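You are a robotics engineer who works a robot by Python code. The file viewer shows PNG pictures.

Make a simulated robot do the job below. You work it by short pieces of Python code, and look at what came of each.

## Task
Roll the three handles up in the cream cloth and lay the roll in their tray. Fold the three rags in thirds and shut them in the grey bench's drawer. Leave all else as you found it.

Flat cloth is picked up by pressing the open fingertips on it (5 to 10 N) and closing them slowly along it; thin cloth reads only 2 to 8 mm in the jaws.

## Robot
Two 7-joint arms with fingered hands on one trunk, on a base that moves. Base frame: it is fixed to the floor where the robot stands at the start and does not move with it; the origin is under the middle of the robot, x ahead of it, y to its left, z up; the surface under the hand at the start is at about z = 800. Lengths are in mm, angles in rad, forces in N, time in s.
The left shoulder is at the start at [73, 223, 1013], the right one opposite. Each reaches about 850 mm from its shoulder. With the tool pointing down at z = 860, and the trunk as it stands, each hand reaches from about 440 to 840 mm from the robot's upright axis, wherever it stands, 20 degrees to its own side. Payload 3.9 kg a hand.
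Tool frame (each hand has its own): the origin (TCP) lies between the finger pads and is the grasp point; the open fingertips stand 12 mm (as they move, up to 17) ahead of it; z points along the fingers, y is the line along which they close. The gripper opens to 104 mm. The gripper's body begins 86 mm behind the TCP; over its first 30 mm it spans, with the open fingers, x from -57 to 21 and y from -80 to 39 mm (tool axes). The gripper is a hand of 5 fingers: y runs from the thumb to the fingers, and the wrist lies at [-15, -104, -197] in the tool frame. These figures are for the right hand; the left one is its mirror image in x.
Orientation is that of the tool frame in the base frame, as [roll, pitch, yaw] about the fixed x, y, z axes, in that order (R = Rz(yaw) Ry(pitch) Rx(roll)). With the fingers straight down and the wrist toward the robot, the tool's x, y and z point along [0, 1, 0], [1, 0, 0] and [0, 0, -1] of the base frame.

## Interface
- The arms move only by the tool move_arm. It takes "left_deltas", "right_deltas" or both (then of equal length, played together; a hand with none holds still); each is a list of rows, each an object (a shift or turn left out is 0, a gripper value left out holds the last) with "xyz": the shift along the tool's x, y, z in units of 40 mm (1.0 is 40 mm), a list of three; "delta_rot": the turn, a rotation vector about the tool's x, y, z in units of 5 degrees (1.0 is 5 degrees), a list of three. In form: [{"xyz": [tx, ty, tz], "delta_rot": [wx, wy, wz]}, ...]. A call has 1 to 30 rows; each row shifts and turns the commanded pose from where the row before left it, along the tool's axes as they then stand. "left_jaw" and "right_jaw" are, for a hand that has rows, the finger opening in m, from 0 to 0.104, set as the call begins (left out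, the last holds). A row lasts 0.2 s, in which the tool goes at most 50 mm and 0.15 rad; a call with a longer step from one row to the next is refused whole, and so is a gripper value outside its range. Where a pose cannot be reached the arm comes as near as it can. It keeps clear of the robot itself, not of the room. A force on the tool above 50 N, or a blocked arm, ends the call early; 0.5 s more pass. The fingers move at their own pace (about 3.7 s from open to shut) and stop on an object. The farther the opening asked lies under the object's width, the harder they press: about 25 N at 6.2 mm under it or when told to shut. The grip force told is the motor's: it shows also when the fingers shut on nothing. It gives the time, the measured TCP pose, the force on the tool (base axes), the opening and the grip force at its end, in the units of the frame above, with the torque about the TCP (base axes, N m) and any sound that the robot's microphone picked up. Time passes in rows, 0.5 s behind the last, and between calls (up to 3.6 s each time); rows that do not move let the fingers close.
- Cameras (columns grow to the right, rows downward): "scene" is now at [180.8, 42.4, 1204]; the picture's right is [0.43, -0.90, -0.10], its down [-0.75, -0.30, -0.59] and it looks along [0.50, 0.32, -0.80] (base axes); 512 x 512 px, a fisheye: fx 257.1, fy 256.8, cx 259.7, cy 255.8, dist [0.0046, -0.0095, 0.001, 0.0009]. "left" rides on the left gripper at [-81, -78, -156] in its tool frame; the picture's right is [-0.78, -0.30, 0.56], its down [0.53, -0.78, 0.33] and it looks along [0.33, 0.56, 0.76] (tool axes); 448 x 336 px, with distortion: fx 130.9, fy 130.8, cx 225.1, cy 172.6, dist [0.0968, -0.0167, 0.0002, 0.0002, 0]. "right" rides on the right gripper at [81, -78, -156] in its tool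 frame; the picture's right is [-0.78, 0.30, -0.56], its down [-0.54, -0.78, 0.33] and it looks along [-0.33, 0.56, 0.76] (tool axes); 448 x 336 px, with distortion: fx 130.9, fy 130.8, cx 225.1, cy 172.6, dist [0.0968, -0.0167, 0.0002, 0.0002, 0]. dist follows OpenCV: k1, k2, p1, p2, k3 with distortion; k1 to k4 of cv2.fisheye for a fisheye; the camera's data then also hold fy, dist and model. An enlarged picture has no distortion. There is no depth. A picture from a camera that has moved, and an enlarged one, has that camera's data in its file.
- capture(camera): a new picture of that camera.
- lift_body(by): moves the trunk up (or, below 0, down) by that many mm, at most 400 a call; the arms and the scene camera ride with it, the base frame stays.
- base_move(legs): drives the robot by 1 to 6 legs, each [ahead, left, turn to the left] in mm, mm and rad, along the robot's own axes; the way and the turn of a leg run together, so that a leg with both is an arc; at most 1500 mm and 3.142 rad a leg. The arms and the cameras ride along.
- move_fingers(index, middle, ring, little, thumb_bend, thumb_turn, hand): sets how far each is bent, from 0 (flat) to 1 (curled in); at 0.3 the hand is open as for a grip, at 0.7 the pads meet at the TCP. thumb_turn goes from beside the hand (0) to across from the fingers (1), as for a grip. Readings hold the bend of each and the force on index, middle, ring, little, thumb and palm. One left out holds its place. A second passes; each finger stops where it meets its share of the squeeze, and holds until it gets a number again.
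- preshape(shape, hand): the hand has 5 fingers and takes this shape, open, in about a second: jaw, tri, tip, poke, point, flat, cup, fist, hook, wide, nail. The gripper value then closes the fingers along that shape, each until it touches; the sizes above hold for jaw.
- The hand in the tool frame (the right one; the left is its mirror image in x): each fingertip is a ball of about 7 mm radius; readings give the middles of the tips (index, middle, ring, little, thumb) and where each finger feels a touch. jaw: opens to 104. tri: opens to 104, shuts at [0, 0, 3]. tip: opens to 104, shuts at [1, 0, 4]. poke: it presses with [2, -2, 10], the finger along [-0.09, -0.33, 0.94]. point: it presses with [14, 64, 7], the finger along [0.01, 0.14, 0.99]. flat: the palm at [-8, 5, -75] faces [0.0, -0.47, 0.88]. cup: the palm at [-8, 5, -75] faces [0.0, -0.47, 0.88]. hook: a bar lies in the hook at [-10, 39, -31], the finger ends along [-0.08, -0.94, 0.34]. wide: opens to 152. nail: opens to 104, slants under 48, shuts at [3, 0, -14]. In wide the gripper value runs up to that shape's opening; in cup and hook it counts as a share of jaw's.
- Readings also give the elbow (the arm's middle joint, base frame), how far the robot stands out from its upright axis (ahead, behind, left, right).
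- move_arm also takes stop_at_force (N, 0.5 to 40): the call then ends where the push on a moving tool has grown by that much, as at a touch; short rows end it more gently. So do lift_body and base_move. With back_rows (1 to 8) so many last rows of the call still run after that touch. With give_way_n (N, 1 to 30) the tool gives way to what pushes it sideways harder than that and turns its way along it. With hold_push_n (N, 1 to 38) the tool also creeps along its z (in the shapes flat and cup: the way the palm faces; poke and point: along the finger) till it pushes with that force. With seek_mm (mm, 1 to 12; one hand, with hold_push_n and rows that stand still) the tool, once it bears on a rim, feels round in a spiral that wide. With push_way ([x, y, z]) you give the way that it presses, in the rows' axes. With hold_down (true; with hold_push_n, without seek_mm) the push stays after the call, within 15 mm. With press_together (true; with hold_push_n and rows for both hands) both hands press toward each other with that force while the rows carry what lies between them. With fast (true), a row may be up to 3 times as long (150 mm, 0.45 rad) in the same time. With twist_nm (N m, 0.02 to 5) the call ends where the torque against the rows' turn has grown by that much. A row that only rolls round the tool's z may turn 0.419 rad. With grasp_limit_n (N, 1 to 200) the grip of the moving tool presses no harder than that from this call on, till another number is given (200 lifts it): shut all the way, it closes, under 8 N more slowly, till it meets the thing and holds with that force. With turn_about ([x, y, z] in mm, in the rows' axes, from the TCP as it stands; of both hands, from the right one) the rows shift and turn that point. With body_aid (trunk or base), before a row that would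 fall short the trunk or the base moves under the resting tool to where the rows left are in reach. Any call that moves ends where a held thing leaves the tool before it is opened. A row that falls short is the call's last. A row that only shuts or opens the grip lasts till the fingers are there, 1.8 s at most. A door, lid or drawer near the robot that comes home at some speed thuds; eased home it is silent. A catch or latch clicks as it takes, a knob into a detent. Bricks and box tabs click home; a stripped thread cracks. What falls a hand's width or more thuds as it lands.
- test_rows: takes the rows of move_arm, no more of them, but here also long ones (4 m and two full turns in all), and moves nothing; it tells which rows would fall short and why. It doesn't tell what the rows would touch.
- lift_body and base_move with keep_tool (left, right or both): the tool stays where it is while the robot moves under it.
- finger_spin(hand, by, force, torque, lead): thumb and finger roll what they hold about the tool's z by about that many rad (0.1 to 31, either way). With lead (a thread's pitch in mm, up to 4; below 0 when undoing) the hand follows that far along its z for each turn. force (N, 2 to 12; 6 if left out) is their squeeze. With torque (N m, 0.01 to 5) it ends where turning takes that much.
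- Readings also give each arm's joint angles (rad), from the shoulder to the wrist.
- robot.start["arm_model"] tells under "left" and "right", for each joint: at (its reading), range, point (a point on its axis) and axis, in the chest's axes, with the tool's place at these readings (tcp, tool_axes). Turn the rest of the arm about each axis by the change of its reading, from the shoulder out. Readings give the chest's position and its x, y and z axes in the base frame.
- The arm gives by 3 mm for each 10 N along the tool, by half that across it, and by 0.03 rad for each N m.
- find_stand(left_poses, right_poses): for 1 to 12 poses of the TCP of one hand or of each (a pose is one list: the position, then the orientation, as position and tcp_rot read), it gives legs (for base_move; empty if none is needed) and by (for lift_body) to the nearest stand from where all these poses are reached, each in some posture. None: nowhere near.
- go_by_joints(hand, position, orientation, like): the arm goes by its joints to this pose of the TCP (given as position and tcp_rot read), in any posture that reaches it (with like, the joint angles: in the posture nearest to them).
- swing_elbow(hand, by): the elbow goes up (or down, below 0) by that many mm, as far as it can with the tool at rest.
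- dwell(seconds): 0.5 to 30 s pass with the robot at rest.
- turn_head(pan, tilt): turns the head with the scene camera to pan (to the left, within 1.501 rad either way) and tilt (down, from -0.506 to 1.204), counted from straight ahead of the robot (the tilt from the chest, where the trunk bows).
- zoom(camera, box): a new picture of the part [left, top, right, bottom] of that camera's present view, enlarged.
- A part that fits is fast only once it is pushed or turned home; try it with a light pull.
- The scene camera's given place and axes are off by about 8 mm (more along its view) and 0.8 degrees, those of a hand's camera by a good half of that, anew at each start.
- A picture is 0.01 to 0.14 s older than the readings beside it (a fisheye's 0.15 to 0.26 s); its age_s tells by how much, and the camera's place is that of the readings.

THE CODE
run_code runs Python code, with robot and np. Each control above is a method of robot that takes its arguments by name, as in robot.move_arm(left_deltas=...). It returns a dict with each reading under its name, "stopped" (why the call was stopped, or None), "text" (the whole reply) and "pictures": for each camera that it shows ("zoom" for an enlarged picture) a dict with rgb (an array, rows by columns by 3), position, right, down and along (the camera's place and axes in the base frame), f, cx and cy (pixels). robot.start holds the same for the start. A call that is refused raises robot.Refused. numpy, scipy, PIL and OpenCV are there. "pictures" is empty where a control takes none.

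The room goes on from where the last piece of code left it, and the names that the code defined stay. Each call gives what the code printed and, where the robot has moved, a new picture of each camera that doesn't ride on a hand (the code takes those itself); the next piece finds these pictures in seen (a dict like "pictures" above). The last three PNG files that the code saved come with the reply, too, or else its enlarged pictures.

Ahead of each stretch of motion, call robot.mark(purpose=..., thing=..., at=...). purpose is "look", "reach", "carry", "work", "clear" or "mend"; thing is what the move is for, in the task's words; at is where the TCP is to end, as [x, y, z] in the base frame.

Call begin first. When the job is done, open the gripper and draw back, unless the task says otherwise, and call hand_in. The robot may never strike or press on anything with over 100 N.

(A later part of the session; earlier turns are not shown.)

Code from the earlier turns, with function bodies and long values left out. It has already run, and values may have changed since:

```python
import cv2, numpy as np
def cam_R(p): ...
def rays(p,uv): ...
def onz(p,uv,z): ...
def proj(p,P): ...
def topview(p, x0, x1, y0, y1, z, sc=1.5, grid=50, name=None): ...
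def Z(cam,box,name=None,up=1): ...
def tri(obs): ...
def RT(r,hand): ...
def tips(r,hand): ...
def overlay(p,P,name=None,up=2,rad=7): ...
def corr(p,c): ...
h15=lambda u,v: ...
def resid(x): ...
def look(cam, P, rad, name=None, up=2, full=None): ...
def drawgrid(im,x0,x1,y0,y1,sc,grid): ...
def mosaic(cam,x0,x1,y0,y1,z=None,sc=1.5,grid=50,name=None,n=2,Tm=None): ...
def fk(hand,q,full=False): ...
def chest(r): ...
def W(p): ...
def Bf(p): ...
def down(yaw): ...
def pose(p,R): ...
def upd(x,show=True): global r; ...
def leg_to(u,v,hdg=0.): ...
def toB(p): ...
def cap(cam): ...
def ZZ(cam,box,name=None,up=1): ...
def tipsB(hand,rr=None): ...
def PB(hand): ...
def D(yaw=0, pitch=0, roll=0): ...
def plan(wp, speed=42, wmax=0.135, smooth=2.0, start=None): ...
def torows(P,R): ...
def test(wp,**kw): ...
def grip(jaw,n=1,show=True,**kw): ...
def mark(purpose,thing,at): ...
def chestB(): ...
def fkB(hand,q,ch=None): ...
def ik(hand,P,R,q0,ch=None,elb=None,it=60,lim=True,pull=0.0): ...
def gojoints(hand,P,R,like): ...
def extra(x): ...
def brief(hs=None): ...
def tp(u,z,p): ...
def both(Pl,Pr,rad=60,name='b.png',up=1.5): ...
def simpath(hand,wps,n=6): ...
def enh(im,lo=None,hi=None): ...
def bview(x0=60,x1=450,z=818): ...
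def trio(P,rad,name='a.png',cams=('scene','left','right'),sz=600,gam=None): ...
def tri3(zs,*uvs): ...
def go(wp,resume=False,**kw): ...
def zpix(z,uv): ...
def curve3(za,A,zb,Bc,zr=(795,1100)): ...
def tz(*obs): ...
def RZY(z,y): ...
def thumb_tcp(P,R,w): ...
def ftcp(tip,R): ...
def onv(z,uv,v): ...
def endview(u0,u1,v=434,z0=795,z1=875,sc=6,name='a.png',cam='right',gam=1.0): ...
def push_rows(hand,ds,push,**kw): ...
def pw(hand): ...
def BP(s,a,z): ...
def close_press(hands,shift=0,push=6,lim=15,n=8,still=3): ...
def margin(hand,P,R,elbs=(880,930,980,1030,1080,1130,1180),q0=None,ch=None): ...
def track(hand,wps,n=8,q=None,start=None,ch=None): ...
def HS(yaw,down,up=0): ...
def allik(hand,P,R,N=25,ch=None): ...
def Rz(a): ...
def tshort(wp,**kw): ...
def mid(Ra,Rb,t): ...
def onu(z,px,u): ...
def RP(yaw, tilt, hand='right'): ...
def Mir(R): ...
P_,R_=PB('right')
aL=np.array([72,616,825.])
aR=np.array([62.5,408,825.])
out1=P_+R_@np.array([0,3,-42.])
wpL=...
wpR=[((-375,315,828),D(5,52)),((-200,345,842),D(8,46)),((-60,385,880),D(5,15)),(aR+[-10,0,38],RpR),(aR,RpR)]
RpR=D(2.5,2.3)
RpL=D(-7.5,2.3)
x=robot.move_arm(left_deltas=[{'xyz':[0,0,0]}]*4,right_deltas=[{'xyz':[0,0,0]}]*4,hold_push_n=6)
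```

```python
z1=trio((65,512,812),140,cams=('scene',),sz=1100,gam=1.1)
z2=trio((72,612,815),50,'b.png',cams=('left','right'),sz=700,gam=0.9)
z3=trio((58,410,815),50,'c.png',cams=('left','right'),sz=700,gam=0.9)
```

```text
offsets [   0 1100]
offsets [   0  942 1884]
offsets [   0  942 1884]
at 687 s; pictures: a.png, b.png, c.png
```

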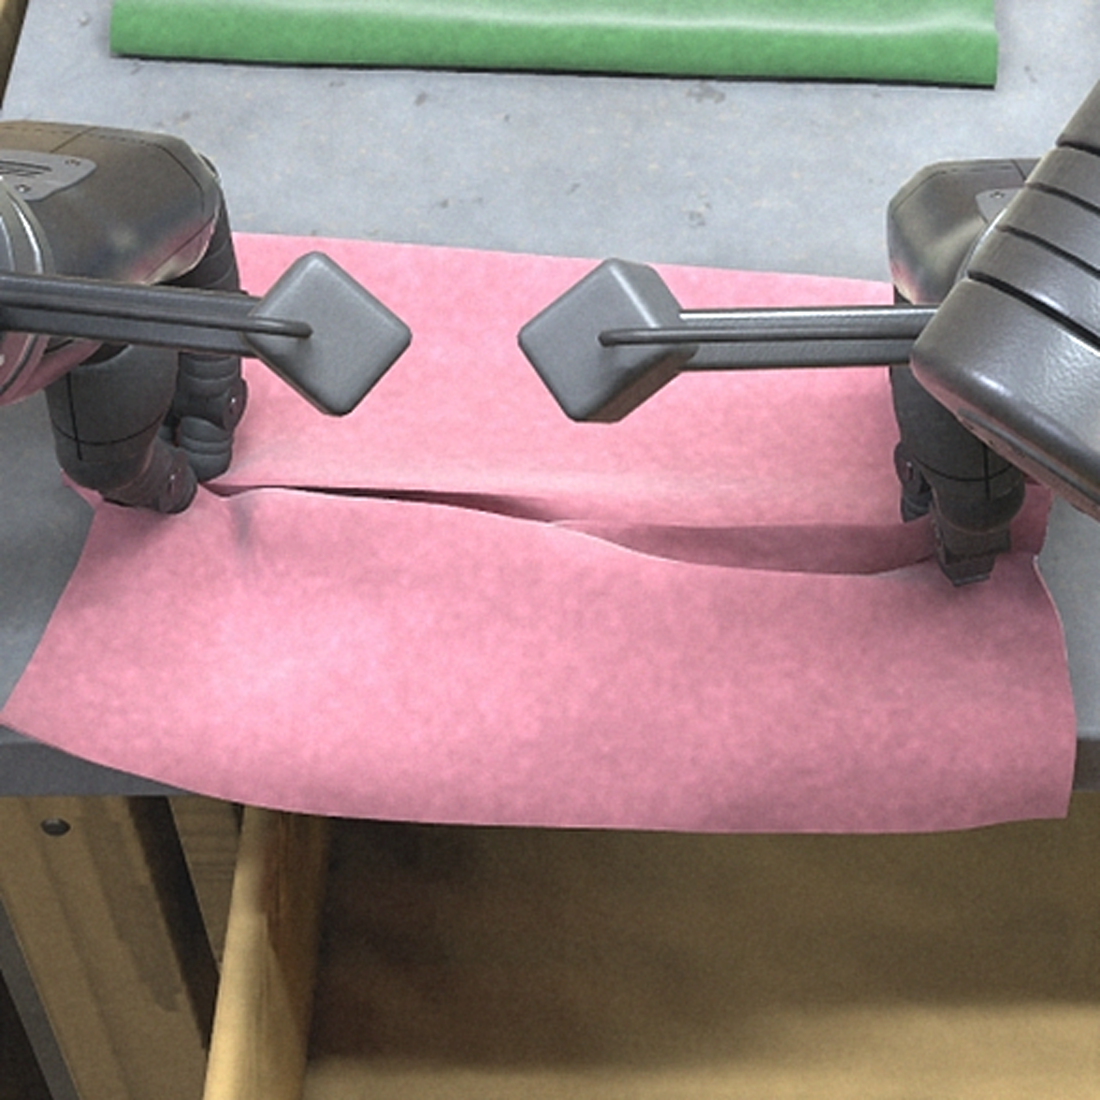

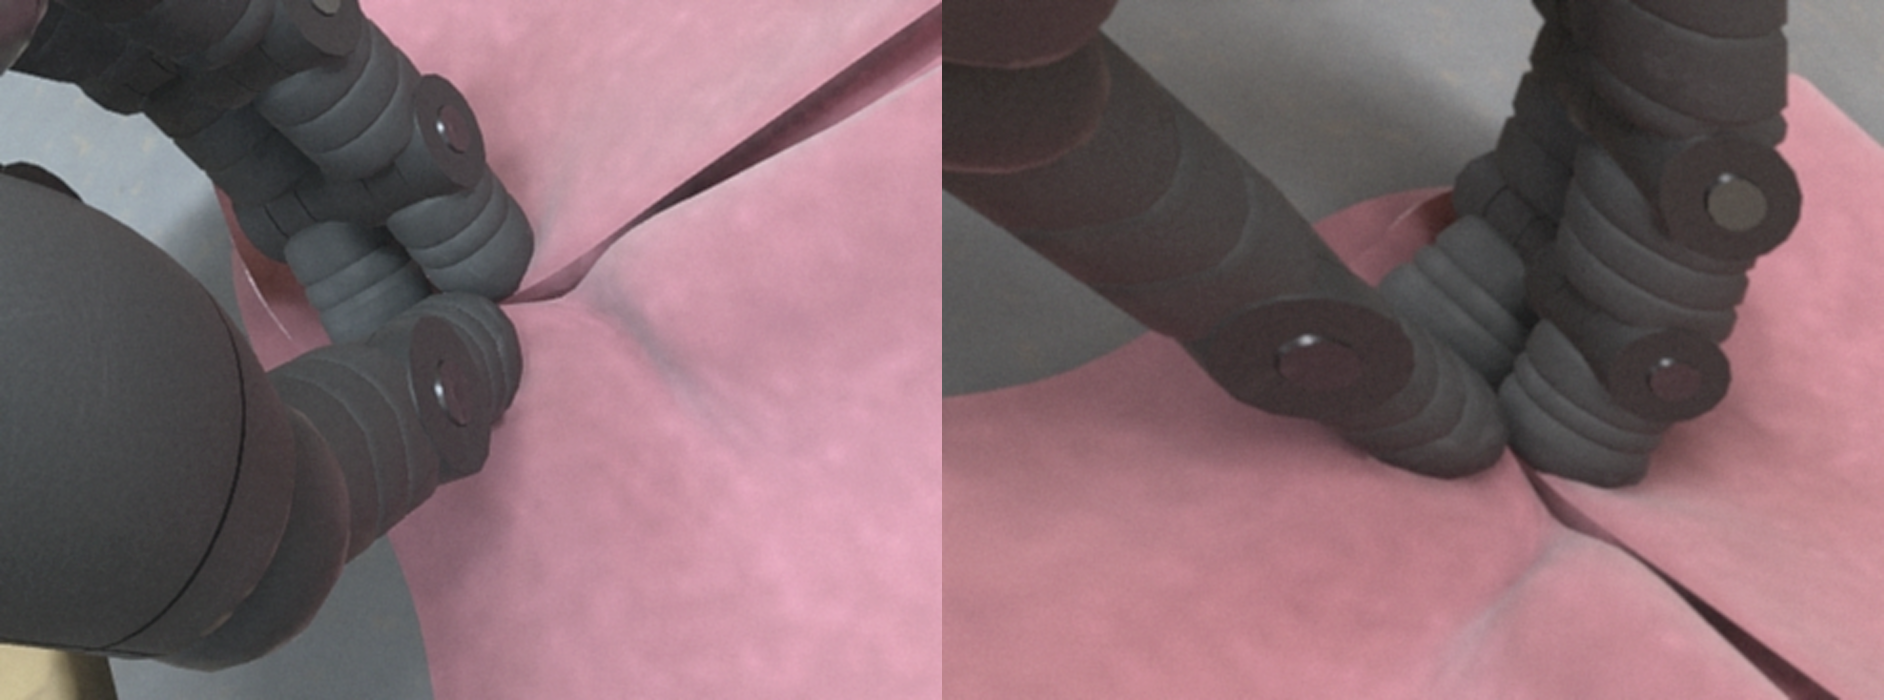

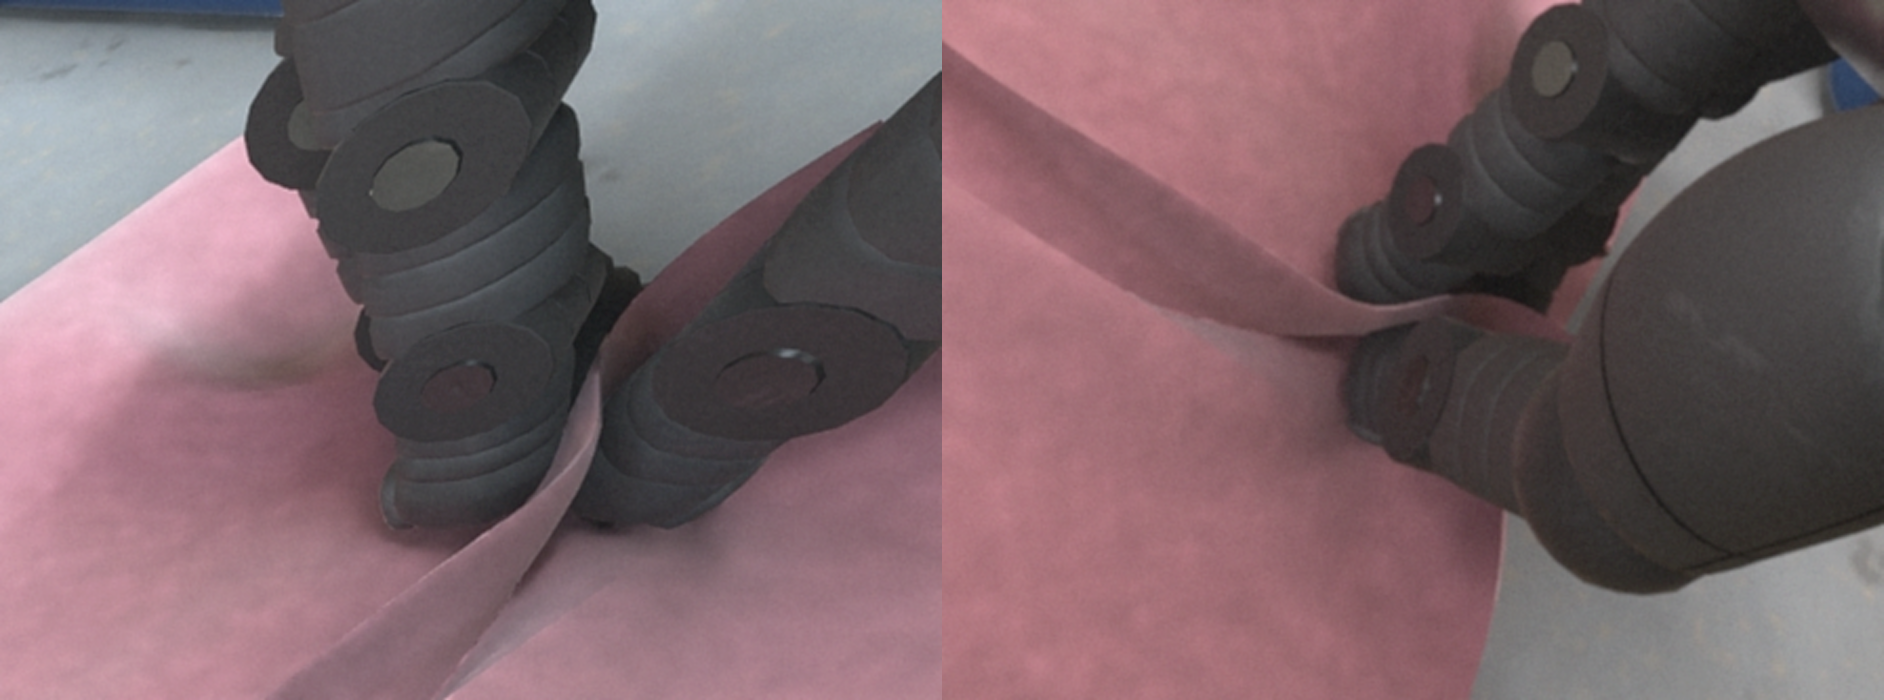

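```python
mark('mend','pink rag',(62,408,826))
z0=[{'xyz':[0,0,0]}]
x=robot.move_arm(left_deltas=z0*12,right_deltas=z0*12,left_jaw=0.08,right_jaw=0.08,hold_push_n=5); upd(x,False); brief()
x=go({'right':[((62.5,408,832),RpR)],'left':[((72,616,832),RpL)]},speed=10,smooth=1,resume=True)
z1=trio((65,512,812),150,cams=('scene',),sz=900,gam=1.1)
z2=trio((68,512,805),165,'b.png',cams=('left','right'),sz=680,gam=0.9)
```

```text
t 691.0 stopped None base [-487.95  458.64] 0.0
  left [ 70.75 615.5  813.  ] y [0.99, -0.13, 0.03] z [0.03, -0.0, -1.0] F [-1.43 -0.12  6.3 ] w 79.7 g 0.0 ff [0.0, 0.1, 0.1, 0.0, 0.1, 0.0] elb [-227.  874. 1065.] q [1.16, 0.68, -1.47, 1.61, 0.63, -0.98, 1.04]
  right [ 62.84 408.32 813.4 ] y [1.0, 0.04, 0.04] z [0.04, 0.0, -1.0] F [-0.06  0.31  5.  ] w 69.1 g 0.9 ff [0.0, 0.0, 0.0, 0.0, 0.0, 0.0] elb [-234.  152.  966.] q [0.83, 0.32, -1.01, 1.56, 0.29, -1.33, 0.93]
t 692.1 stopped None base [-487.95  458.64] 0.0
  left [ 73.53 616.76 829.7 ] y [0.99, -0.12, 0.05] z [0.05, -0.0, -1.0] F [-0.12 -0.19  0.3 ] w 80.6 g 0.0 ff [0.0, 0.1, 0.0, 0.0, 0.0, 0.1] elb [-227.  878. 1070.] q [1.18, 0.69, -1.45, 1.65, 0.63, -1.01, 1.04]
  right [ 62.29 407.18 829.2 ] y [1.0, 0.04, 0.04] z [0.04, 0.0, -1.0] F [ 0.04 -0.51 -0.6 ] w 81.3 g 0.0 ff [0.1, 0.0, 0.1, 0.1, 0.0, 0.0] elb [-231.  149.  970.] q [0.85, 0.33, -1.0, 1.6, 0.3, -1.37, 0.92]
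offsets [  0 900]
offsets [   0  915 1830]
at 692 s; pictures: scene, a.png, b.png
```

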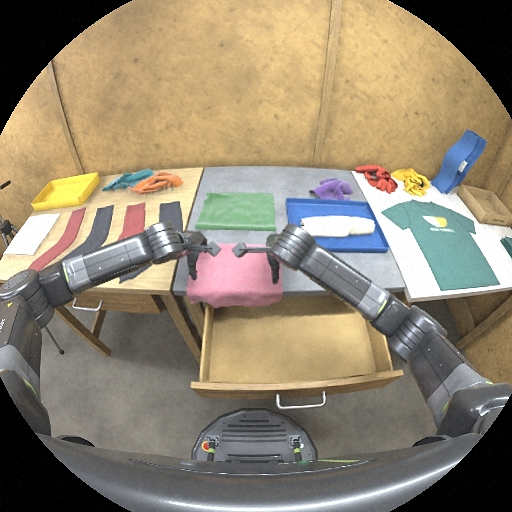

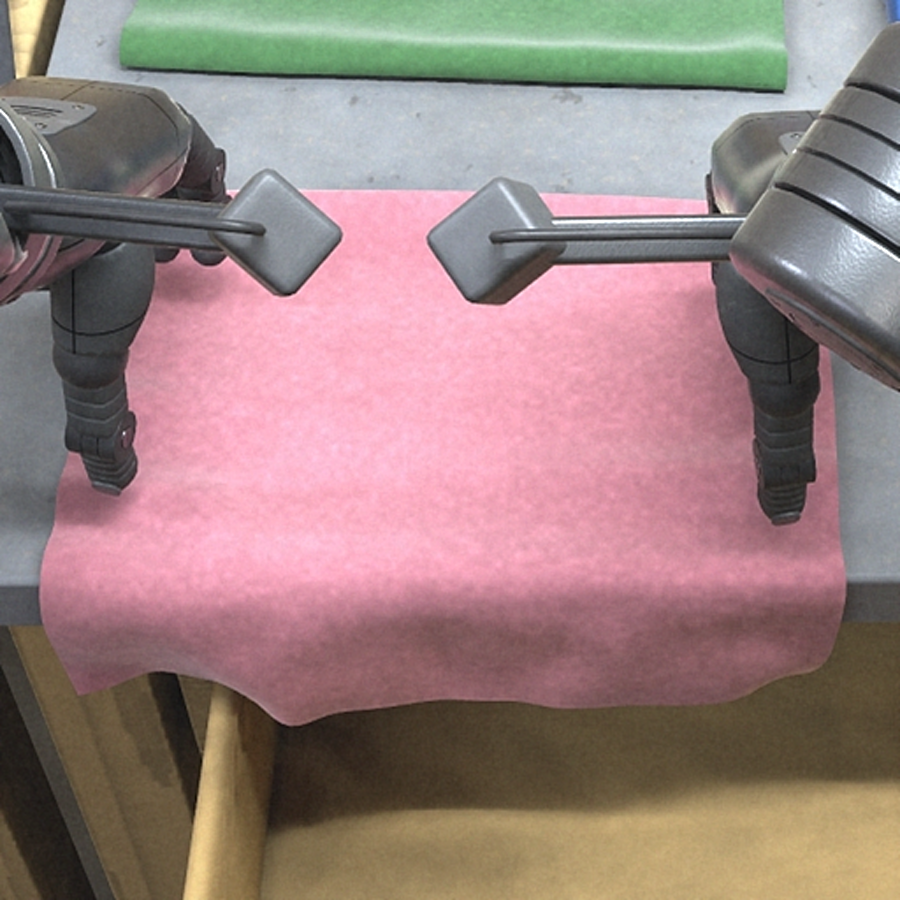

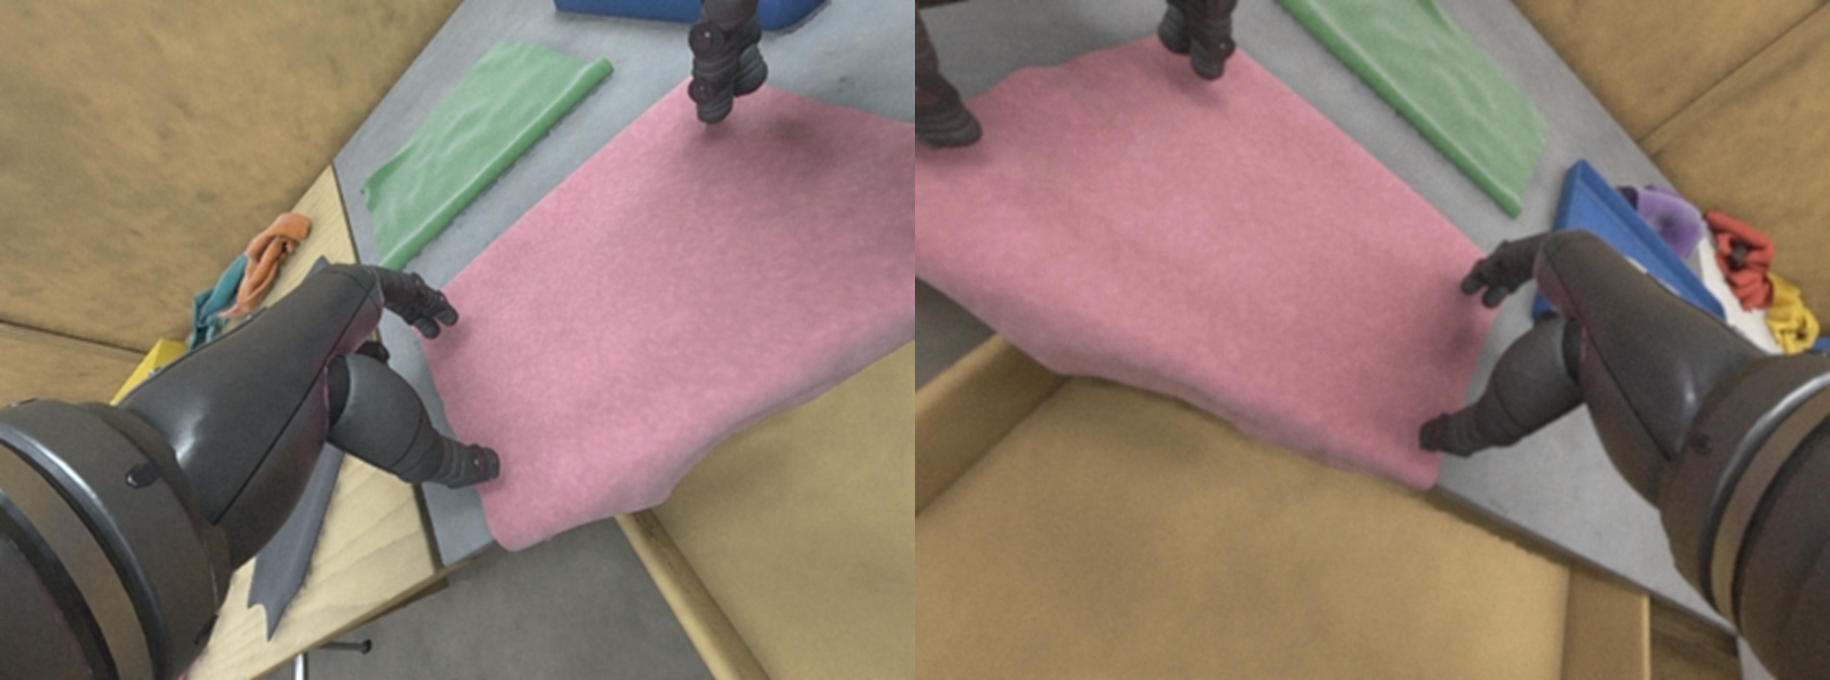

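```python
print(onz(z1[0],zpix(z1[0],[(235,191),(350,190),(430,191),(560,192),(700,201)]),806).round(1))
print(onz(z2[0],zpix(z2[0],[(445,285),(560,185),(685,80),(770,86),(910,121),(420,340),(440,400),(480,490)]),806).round(1))
print(onz(z2[1],zpix(z2[1],[(1240,50),(1360,152),(1490,265),(1495,315),(1475,380),(1440,470),(1160,40),(1020,70)]),806).round(1))
print(onu(z1[0],[(78,694),(160,672),(292,726),(450,699),(600,709),(720,704),(825,665)],-15).round())
_=mosaic('scene',-80,260,340,700,z=804,sc=2.4,name='b.png')
```

```text
[[169.7 602.5 806. ]
 [170.4 559.3 806. ]
 [169.9 529.2 806. ]
 [169.6 480.2 806. ]
 [165.  427.4 806. ]]
[[171.9 604.  806. ]
 [168.7 486.5 806. ]
 [163.4 390.7 806. ]
 [114.8 383.6 806. ]
 [ 52.9 386.4 806. ]
 [142.2 646.2 806. ]
 [ 84.9 648.2 806. ]
 [ 21.1 644.1 806. ]]
[[171.2 618.3 806. ]
 [166.7 526.8 806. ]
 [158.3 399.6 806. ]
 [119.1 381.  806. ]
 [ 64.1 380.4 806. ]
 [  5.7 384.2 806. ]
 [136.4 639.5 806. ]
 [ 72.  646.8 806. ]]
[[-15. 640. 753.]
 [-15. 610. 767.]
 [-15. 570. 732.]
 [-15. 515. 750.]
 [-15. 464. 743.]
 [-15. 423. 746.]
 [-15. 389. 771.]]
at 692 s; pictures: b.png
```

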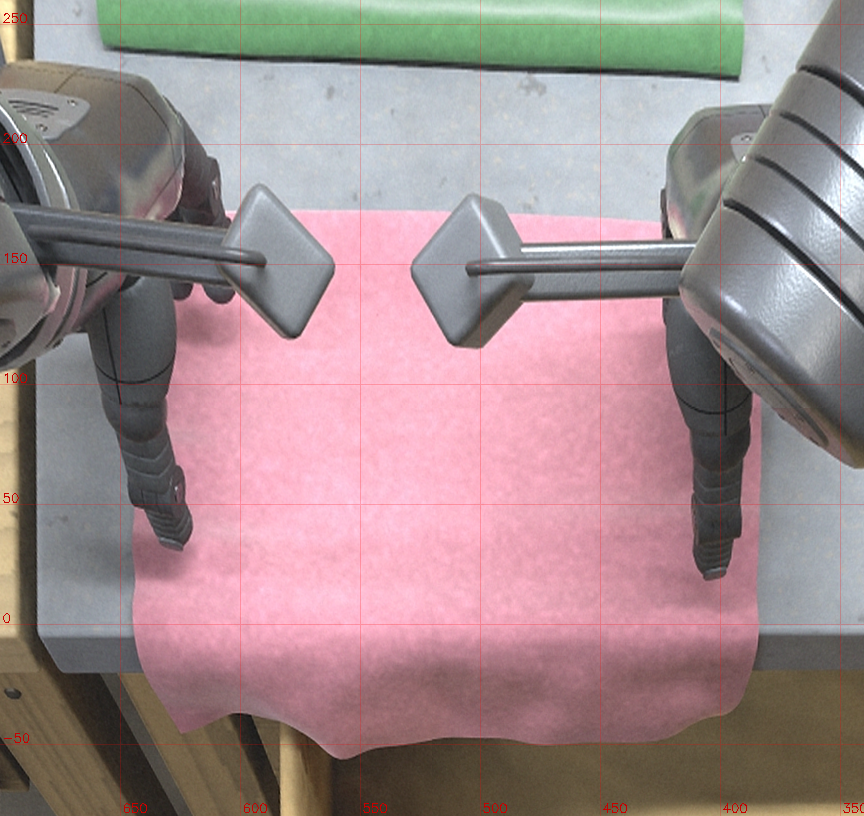

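```python
RpR=D(2.5,1.5); RpL=D(-7.0,1.5); aL=np.array([46,617,814.]); aR=np.array([38.5,408,814.])
mark('work','pink rag',aR)
x=go({'right':[(aR+[0,0,12],RpR)],'left':[(aL+[0,0,12],RpL)]},jaw=43,speed=5,smooth=2,still=1,show=False)
x=go({'right':[(aR,RpR)],'left':[(aL,RpL)]},speed=6,smooth=1,show=False)
x=robot.move_arm(left_deltas=z0*4,right_deltas=z0*4,hold_push_n=6.5); upd(x,False); brief(); print(tipsB('left')[[0,1,4]],tipsB('right')[[0,1,4]])
close_press(['left','right'],push=6.5,lim=18,n=6,still=2)
z1=trio((45,512,812),145,cams=('scene',),sz=900,gam=1.1)
z2=trio((46,612,815),50,'b.png',cams=('left','right'),sz=600,gam=0.9)
z3=trio((38,410,815),50,'c.png',cams=('left','right'),sz=600,gam=0.9)
```

```text
t 696.5 stopped None base [-487.95  458.64] 0.0
  left [ 46.16 616.35 812.4 ] y [0.99, -0.12, 0.03] z [0.03, -0.01, -1.0] F [ 0.07 -0.21  7.3 ] w 43.2 g 0.0 ff [0.1, 0.0, 0.1, 0.0, 0.8, 0.1] elb [-239.  886. 1060.] q [1.12, 0.72, -1.45, 1.71, 0.59, -1.03, 1.08]
  right [ 38.47 407.83 812.6 ] y [1.0, 0.04, 0.02] z [0.02, 0.0, -1.0] F [-0.2   0.03  6.9 ] w 43.2 g 0.0 ff [0.0, 0.1, 0.0, 0.0, 0.0, 0.1] elb [-244.  144.  958.] q [0.79, 0.34, -1.01, 1.64, 0.28, -1.39, 0.95]
[[ 72.87 604.32 809.26]
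 [ 75.41 622.74 808.49]
 [ 17.35 619.64 808.24]] [[ 65.59 418.61 809.84]
 [ 68.2  400.4  809.07]
 [  9.64 407.08 809.03]]
t 700.4 stopped None base [-487.96  458.54] 0.0
  left [ 46.02 614.55 812.6 ] y [0.99, -0.13, 0.03] z [0.03, -0.01, -1.0] F [-0.42 -2.47  7.5 ] w 0.0 g 18.0 ff [0.0, 0.0, 0.1, 0.0, 0.0, 0.1] elb [-239.  885. 1060.] q [1.12, 0.72, -1.45, 1.71, 0.58, -1.02, 1.09]
  right [ 39.28 407.82 811.9 ] y [1.0, 0.04, 0.02] z [0.02, 0.0, -1.0] F [-0.25 -0.37  6.5 ] w 0.0 g 17.9 ff [0.0, 0.1, 0.0, 0.1, 0.1, 0.1] elb [-243.  145.  958.] q [0.79, 0.34, -1.01, 1.64, 0.27, -1.38, 0.95]
left [[46.4, 608.7, 809.4], [49.4, 625.1, 809.6], [37.4, 616.5, 809.5]]
right [[34.7, 416.7, 809.9], [35.8, 397.6, 809.5], [26.0, 407.5, 808.6]]
offsets [  0 900]
offsets [   0  807 1614]
offsets [   0  807 1614]
at 701 s; pictures: scene, a.png, b.png, c.png
```

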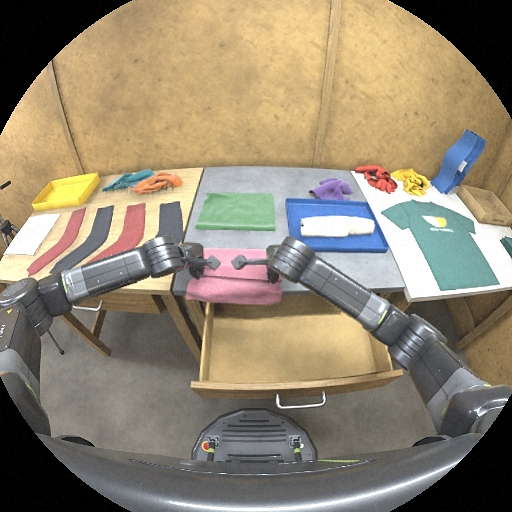

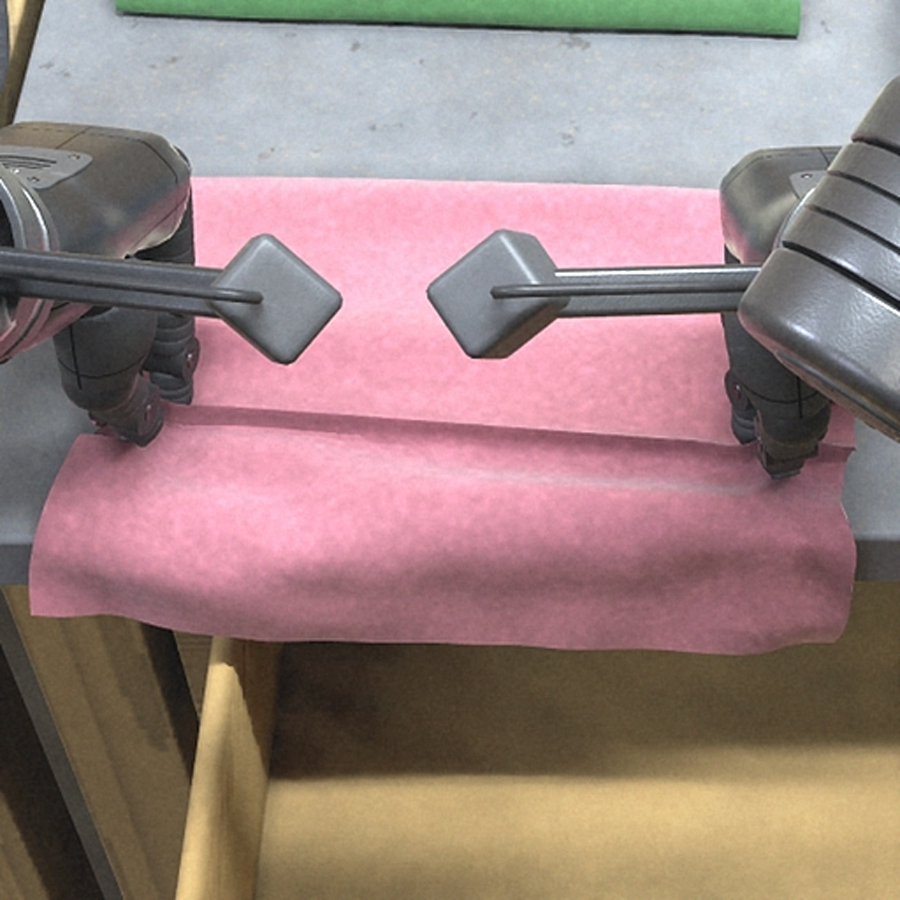

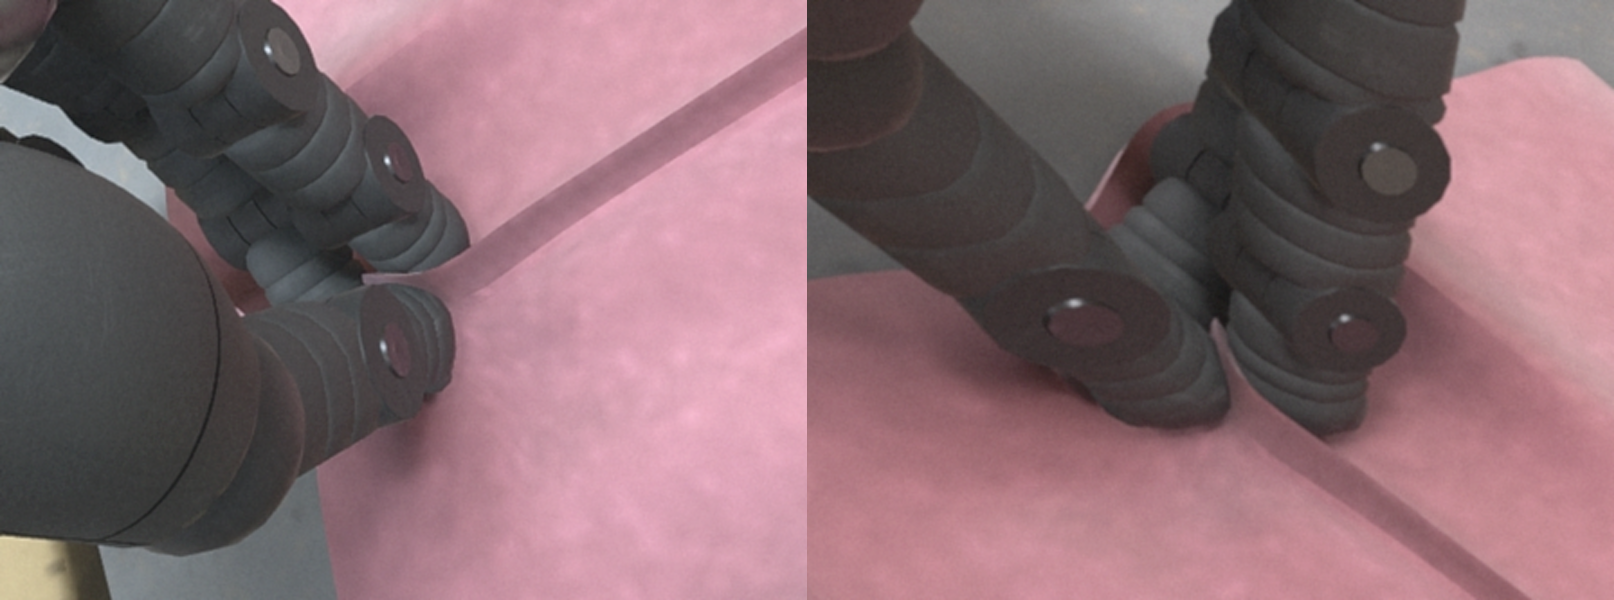

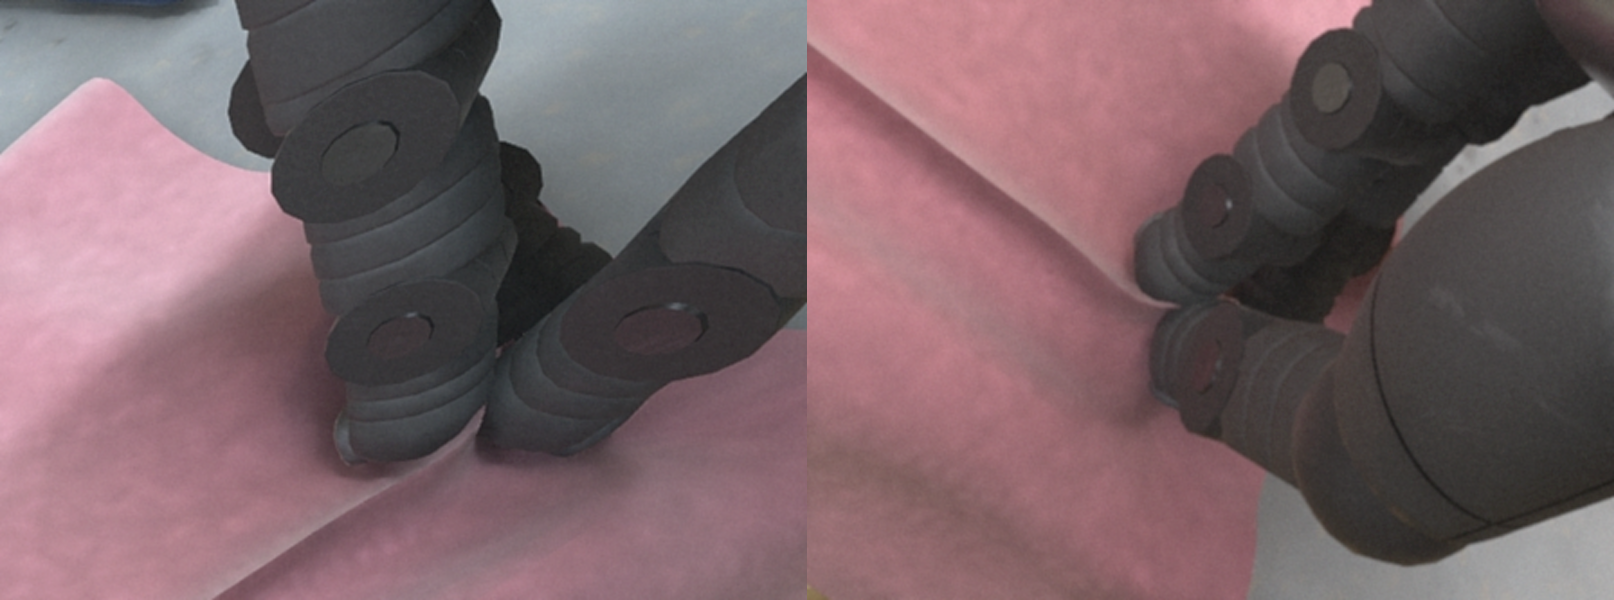

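```python
mark('carry','pink rag',(45,408,858))
x=go({'right':[((46,409,858),RpR)],'left':[((50,614,858),RpL)]},speed=7,smooth=2,still=1)
z1=trio((50,512,830),150,cams=('scene',),sz=800,gam=1.1)
z2=trio((50,612,835),70,'b.png',cams=('left','right'),sz=600,gam=0.9)
z3=trio((45,410,835),70,'c.png',cams=('left','right'),sz=600,gam=0.9)
```

```text
t 703.0 stopped None base [-487.96  458.54] 0.0
  left [ 49.94 615.96 853.4 ] y [0.99, -0.12, 0.02] z [0.02, -0.0, -1.0] F [ 0.06 -1.12  0.1 ] w 0.0 g 18.0 ff [0.1, 0.1, 0.0, 0.1, 0.0, 0.0] elb [-234.  888. 1076.] q [1.18, 0.73, -1.41, 1.76, 0.67, -1.12, 1.05]
  right [ 45.29 409.07 854.3 ] y [1.0, 0.04, 0.03] z [0.03, -0.0, -1.0] F [ 0.54  1.04 -0.5 ] w 0.0 g 17.9 ff [0.1, 0.0, 0.0, 0.0, 0.1, 0.0] elb [-230.  148.  971.] q [0.85, 0.33, -0.97, 1.69, 0.32, -1.48, 0.92]
offsets [  0 800]
offsets [   0  807 1614]
offsets [   0  807 1614]
at 705 s; pictures: scene, a.png, b.png, c.png
```

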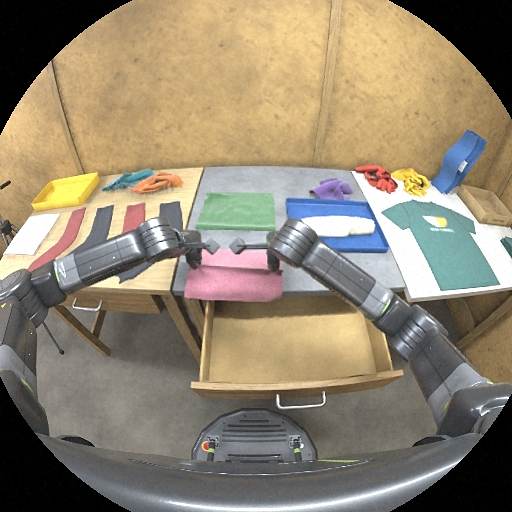

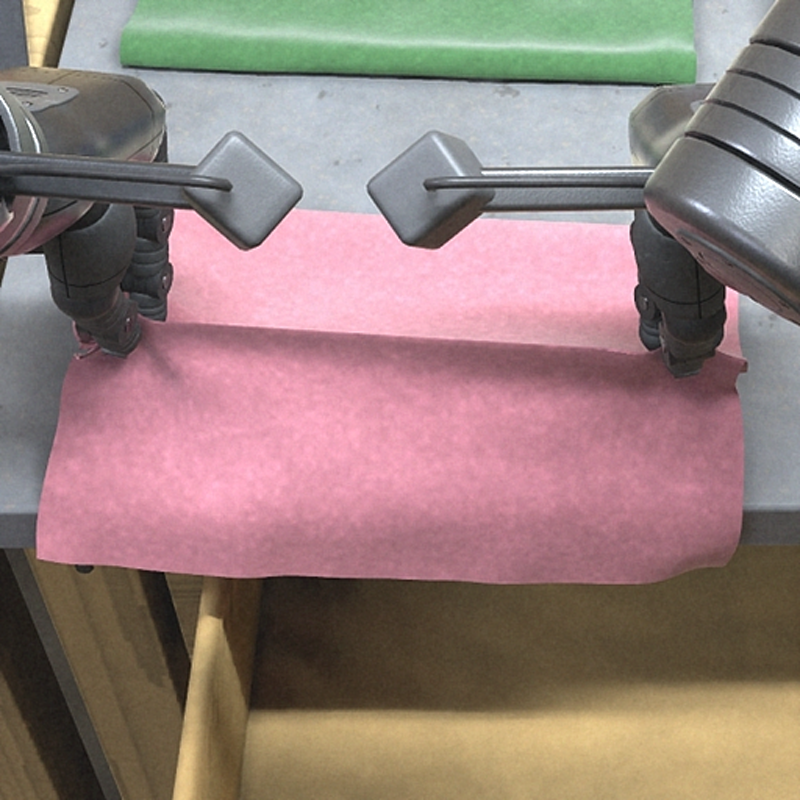

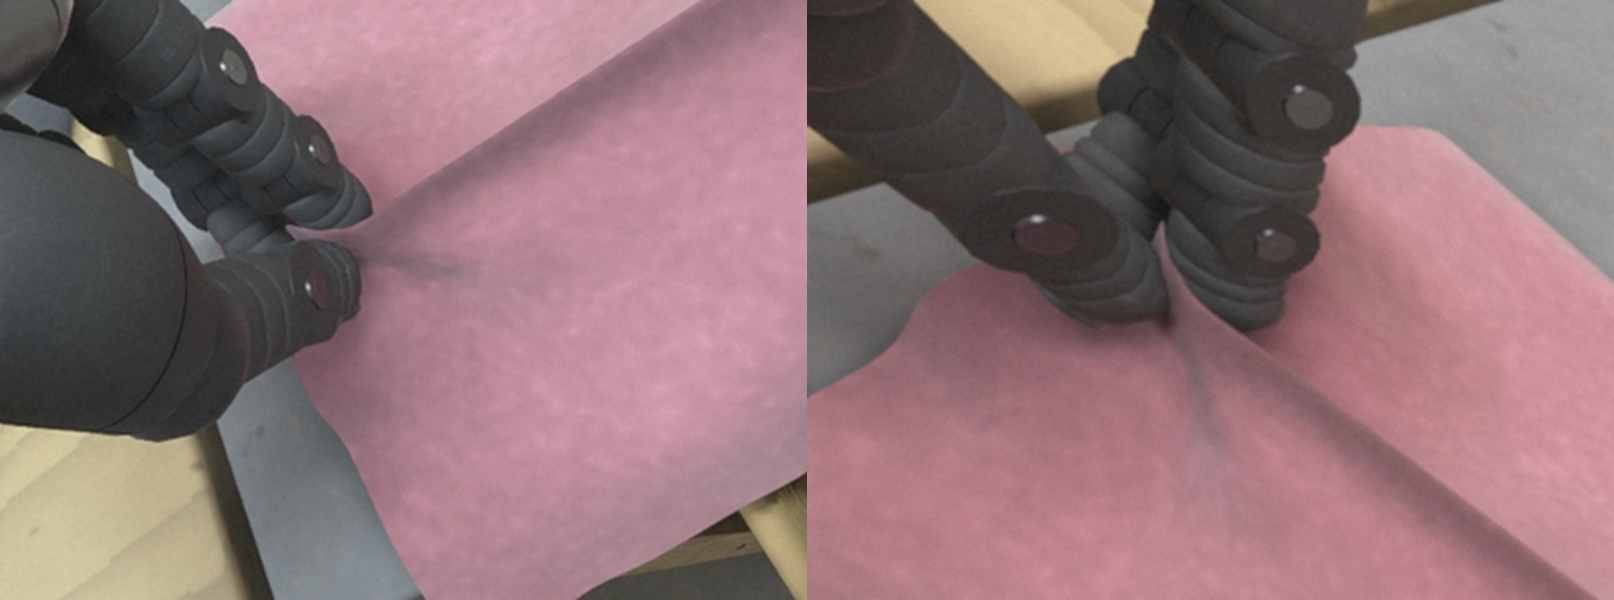

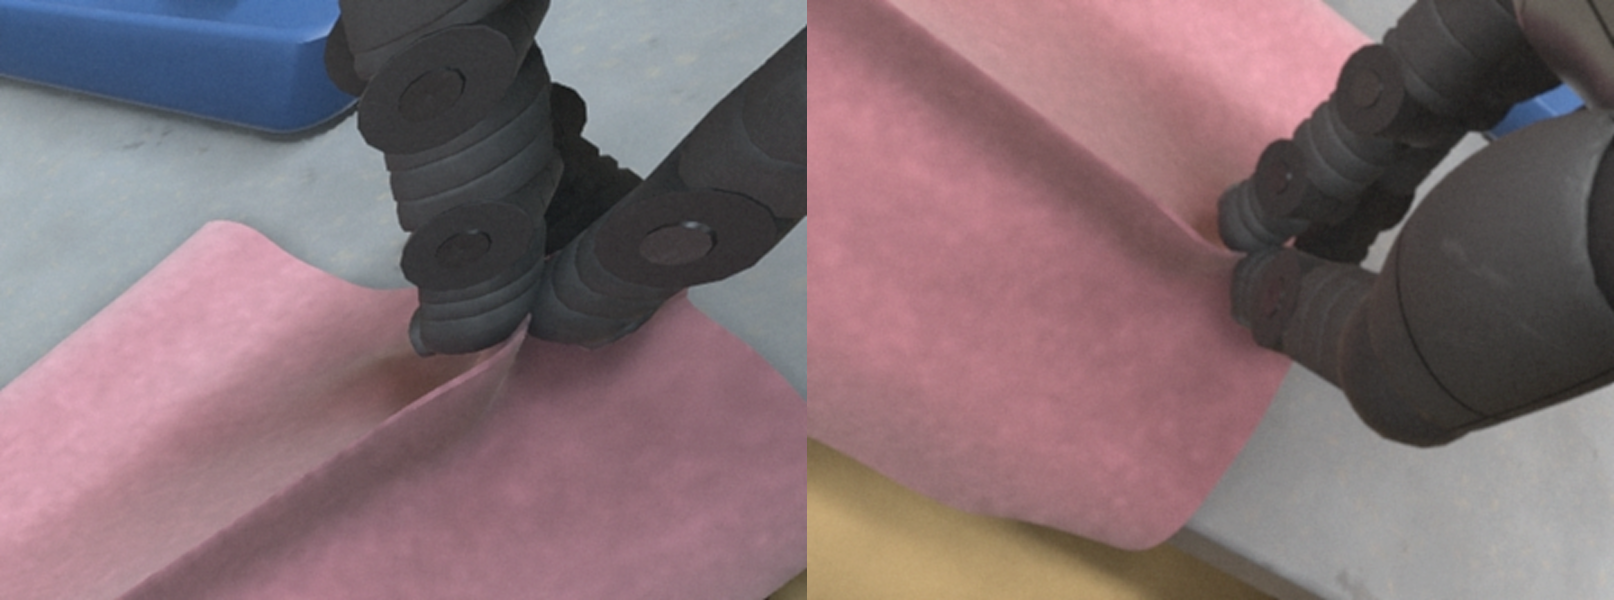

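```python
vc=400; hw=102.5
def pair(u,z,pitch,yaw=4,roll=0,vc_=None,du=0,dz=0):
    v=vc if vc_ is None else vc_; R=D(yaw,pitch,roll)
    return {'left':((u+du,v+hw,z+dz),Mir(R)),'right':((u-du,v-hw,z-dz),R)}
def seqp(*ps): return {h:[p[h] for p in ps] for h in ('left','right')}
carry=seqp(pair(75,950,-3,vc_=512),pair(60,1045,-8,vc_=505),pair(-70,1045,-20,vc_=440),pair(-150,985,-26),pair(-165,915,-26))
lay1=seqp(pair(-160,893,-24),pair(-125,865,-15),pair(-70,815,-5),pair(-35,778,8))
lay2=seqp(pair(-58,764,8),pair(-95,748,5),pair(-128,718,0),pair(-150,690,-5))
allp={h:carry[h]+lay1[h]+lay2[h] for h in carry}
tshort(allp,speed=25,wmax=0.1)
```

```text
37 every row is in reach
at 708 s; pictures: scene
```

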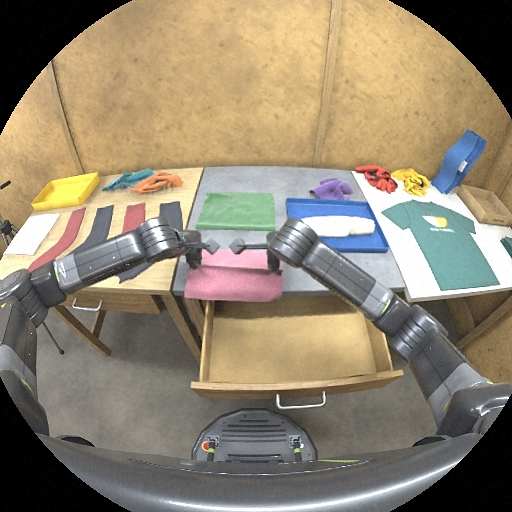

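```python
mark('carry','pink rag',(-165,vc-hw,915))
x=go(carry,speed=[18,20,22,20,14],wmax=0.08,smooth=3,still=2)
z1=trio((-160,400,780),190,cams=('scene',),sz=800,gam=1.0)
z2=trio((-160,400,770),170,'b.png',cams=('left','right'),sz=680,gam=0.9)
```

```text
t 716.7 stopped None base [-487.95  458.64] 0.0
  left [-164.74  502.24  913.9 ] y [0.9, -0.06, -0.44] z [-0.43, 0.03, -0.9] F [0. 0. 0.] w 0.0 g 17.8 ff [0.1, 0.0, 0.1, 0.1, 0.1, 0.0] elb [-177.  820. 1118.] q [1.4, 0.48, -1.5, 2.13, 1.2, -1.65, 1.54]
  right [-164.88  297.48  914.8 ] y [0.9, 0.07, -0.44] z [-0.44, -0.03, -0.9] F [ 0.26  0.47 -0.5 ] w 0.0 g 18.1 ff [0.0, 0.0, 0.1, 0.0, 0.0, 0.0] elb [-261.   -5. 1100.] q [1.21, 0.89, -1.28, 2.28, 1.19, -1.65, 1.24]
   + left_mean force [-0.21, -0.1, -0.06]
   + right_mean force [0.19, 0.0, -0.39]
offsets [  0 800]
offsets [   0  915 1830]
at 717 s; pictures: scene, a.png, b.png
```

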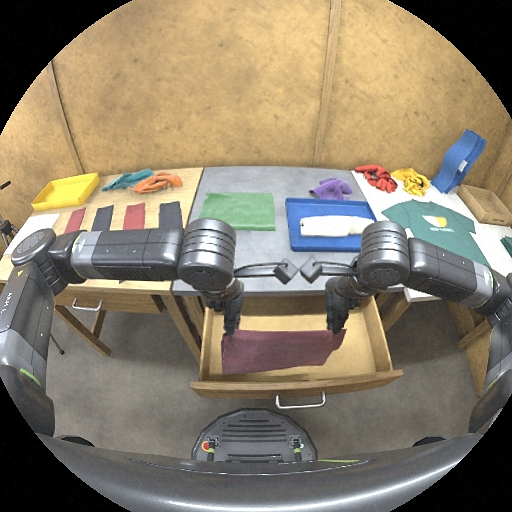

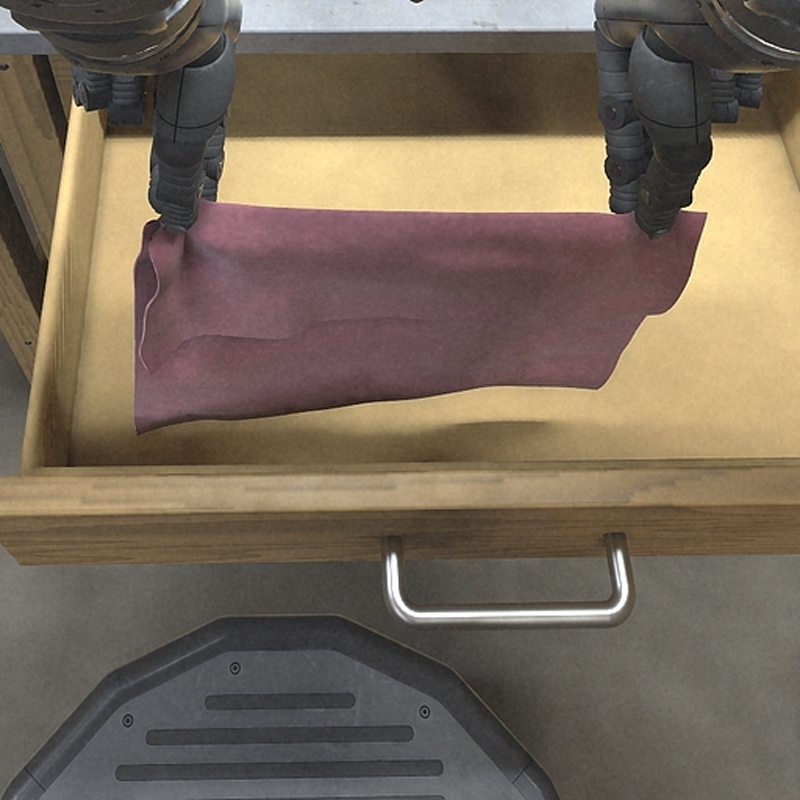

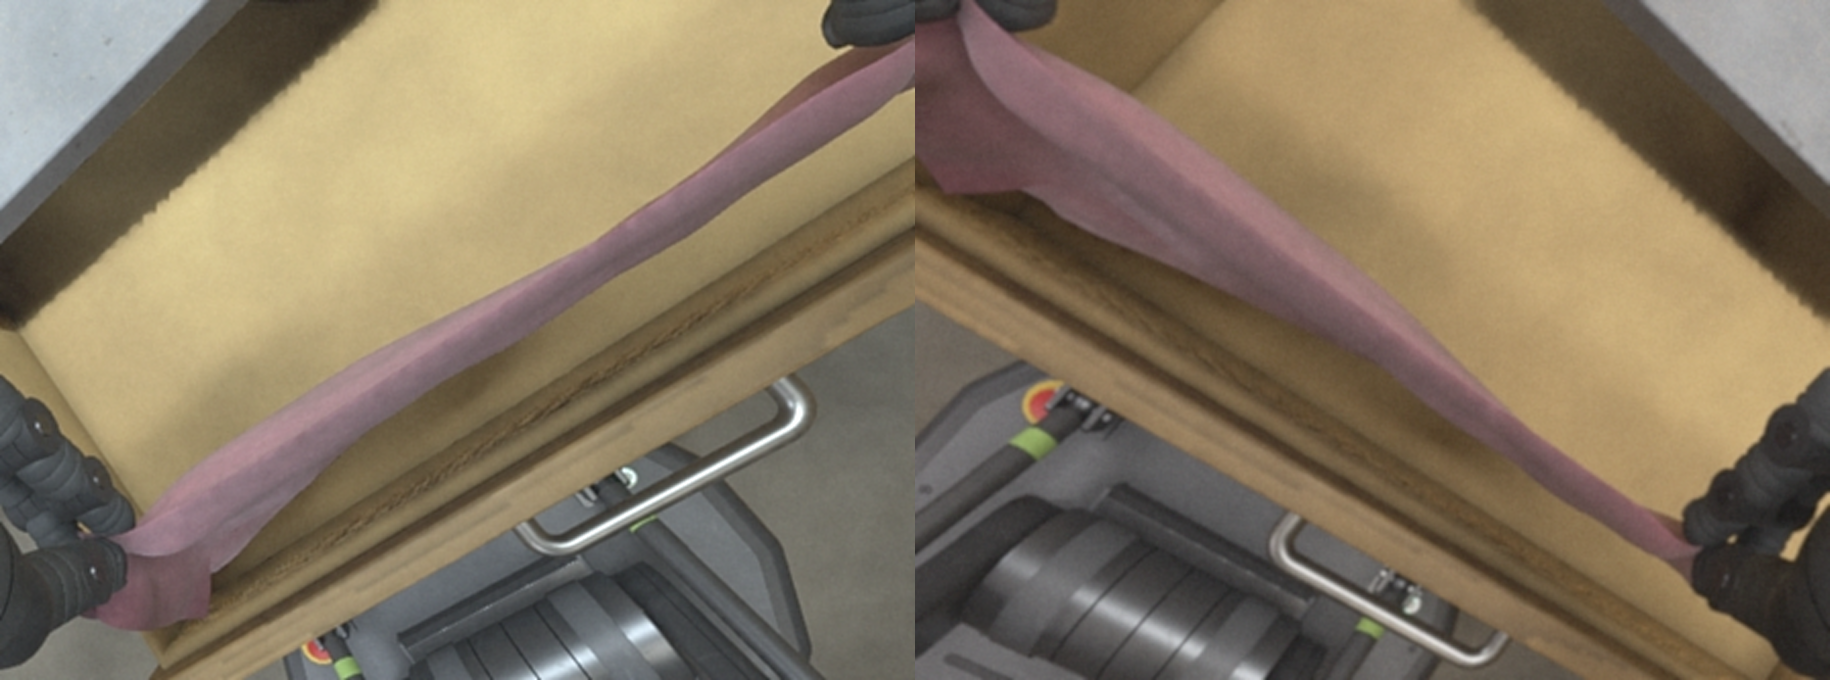

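```python
z3=trio((-225,400,700),80,'b.png',cams=('left','right'),sz=680,gam=0.6)
z1=trio((-165,400,790),160,cams=('scene',),sz=1000,gam=0.7)
print(z3[0]['position'],z3[1]['position'],z1[0]['position'])
```

```text
offsets [   0  915 1830]
offsets [   0 1000]
[-171.59  420.76 1082.46] [-173.87  379.96 1098.32] [-382.01  455.87 1373.66]
at 717 s; pictures: b.png, a.png
```

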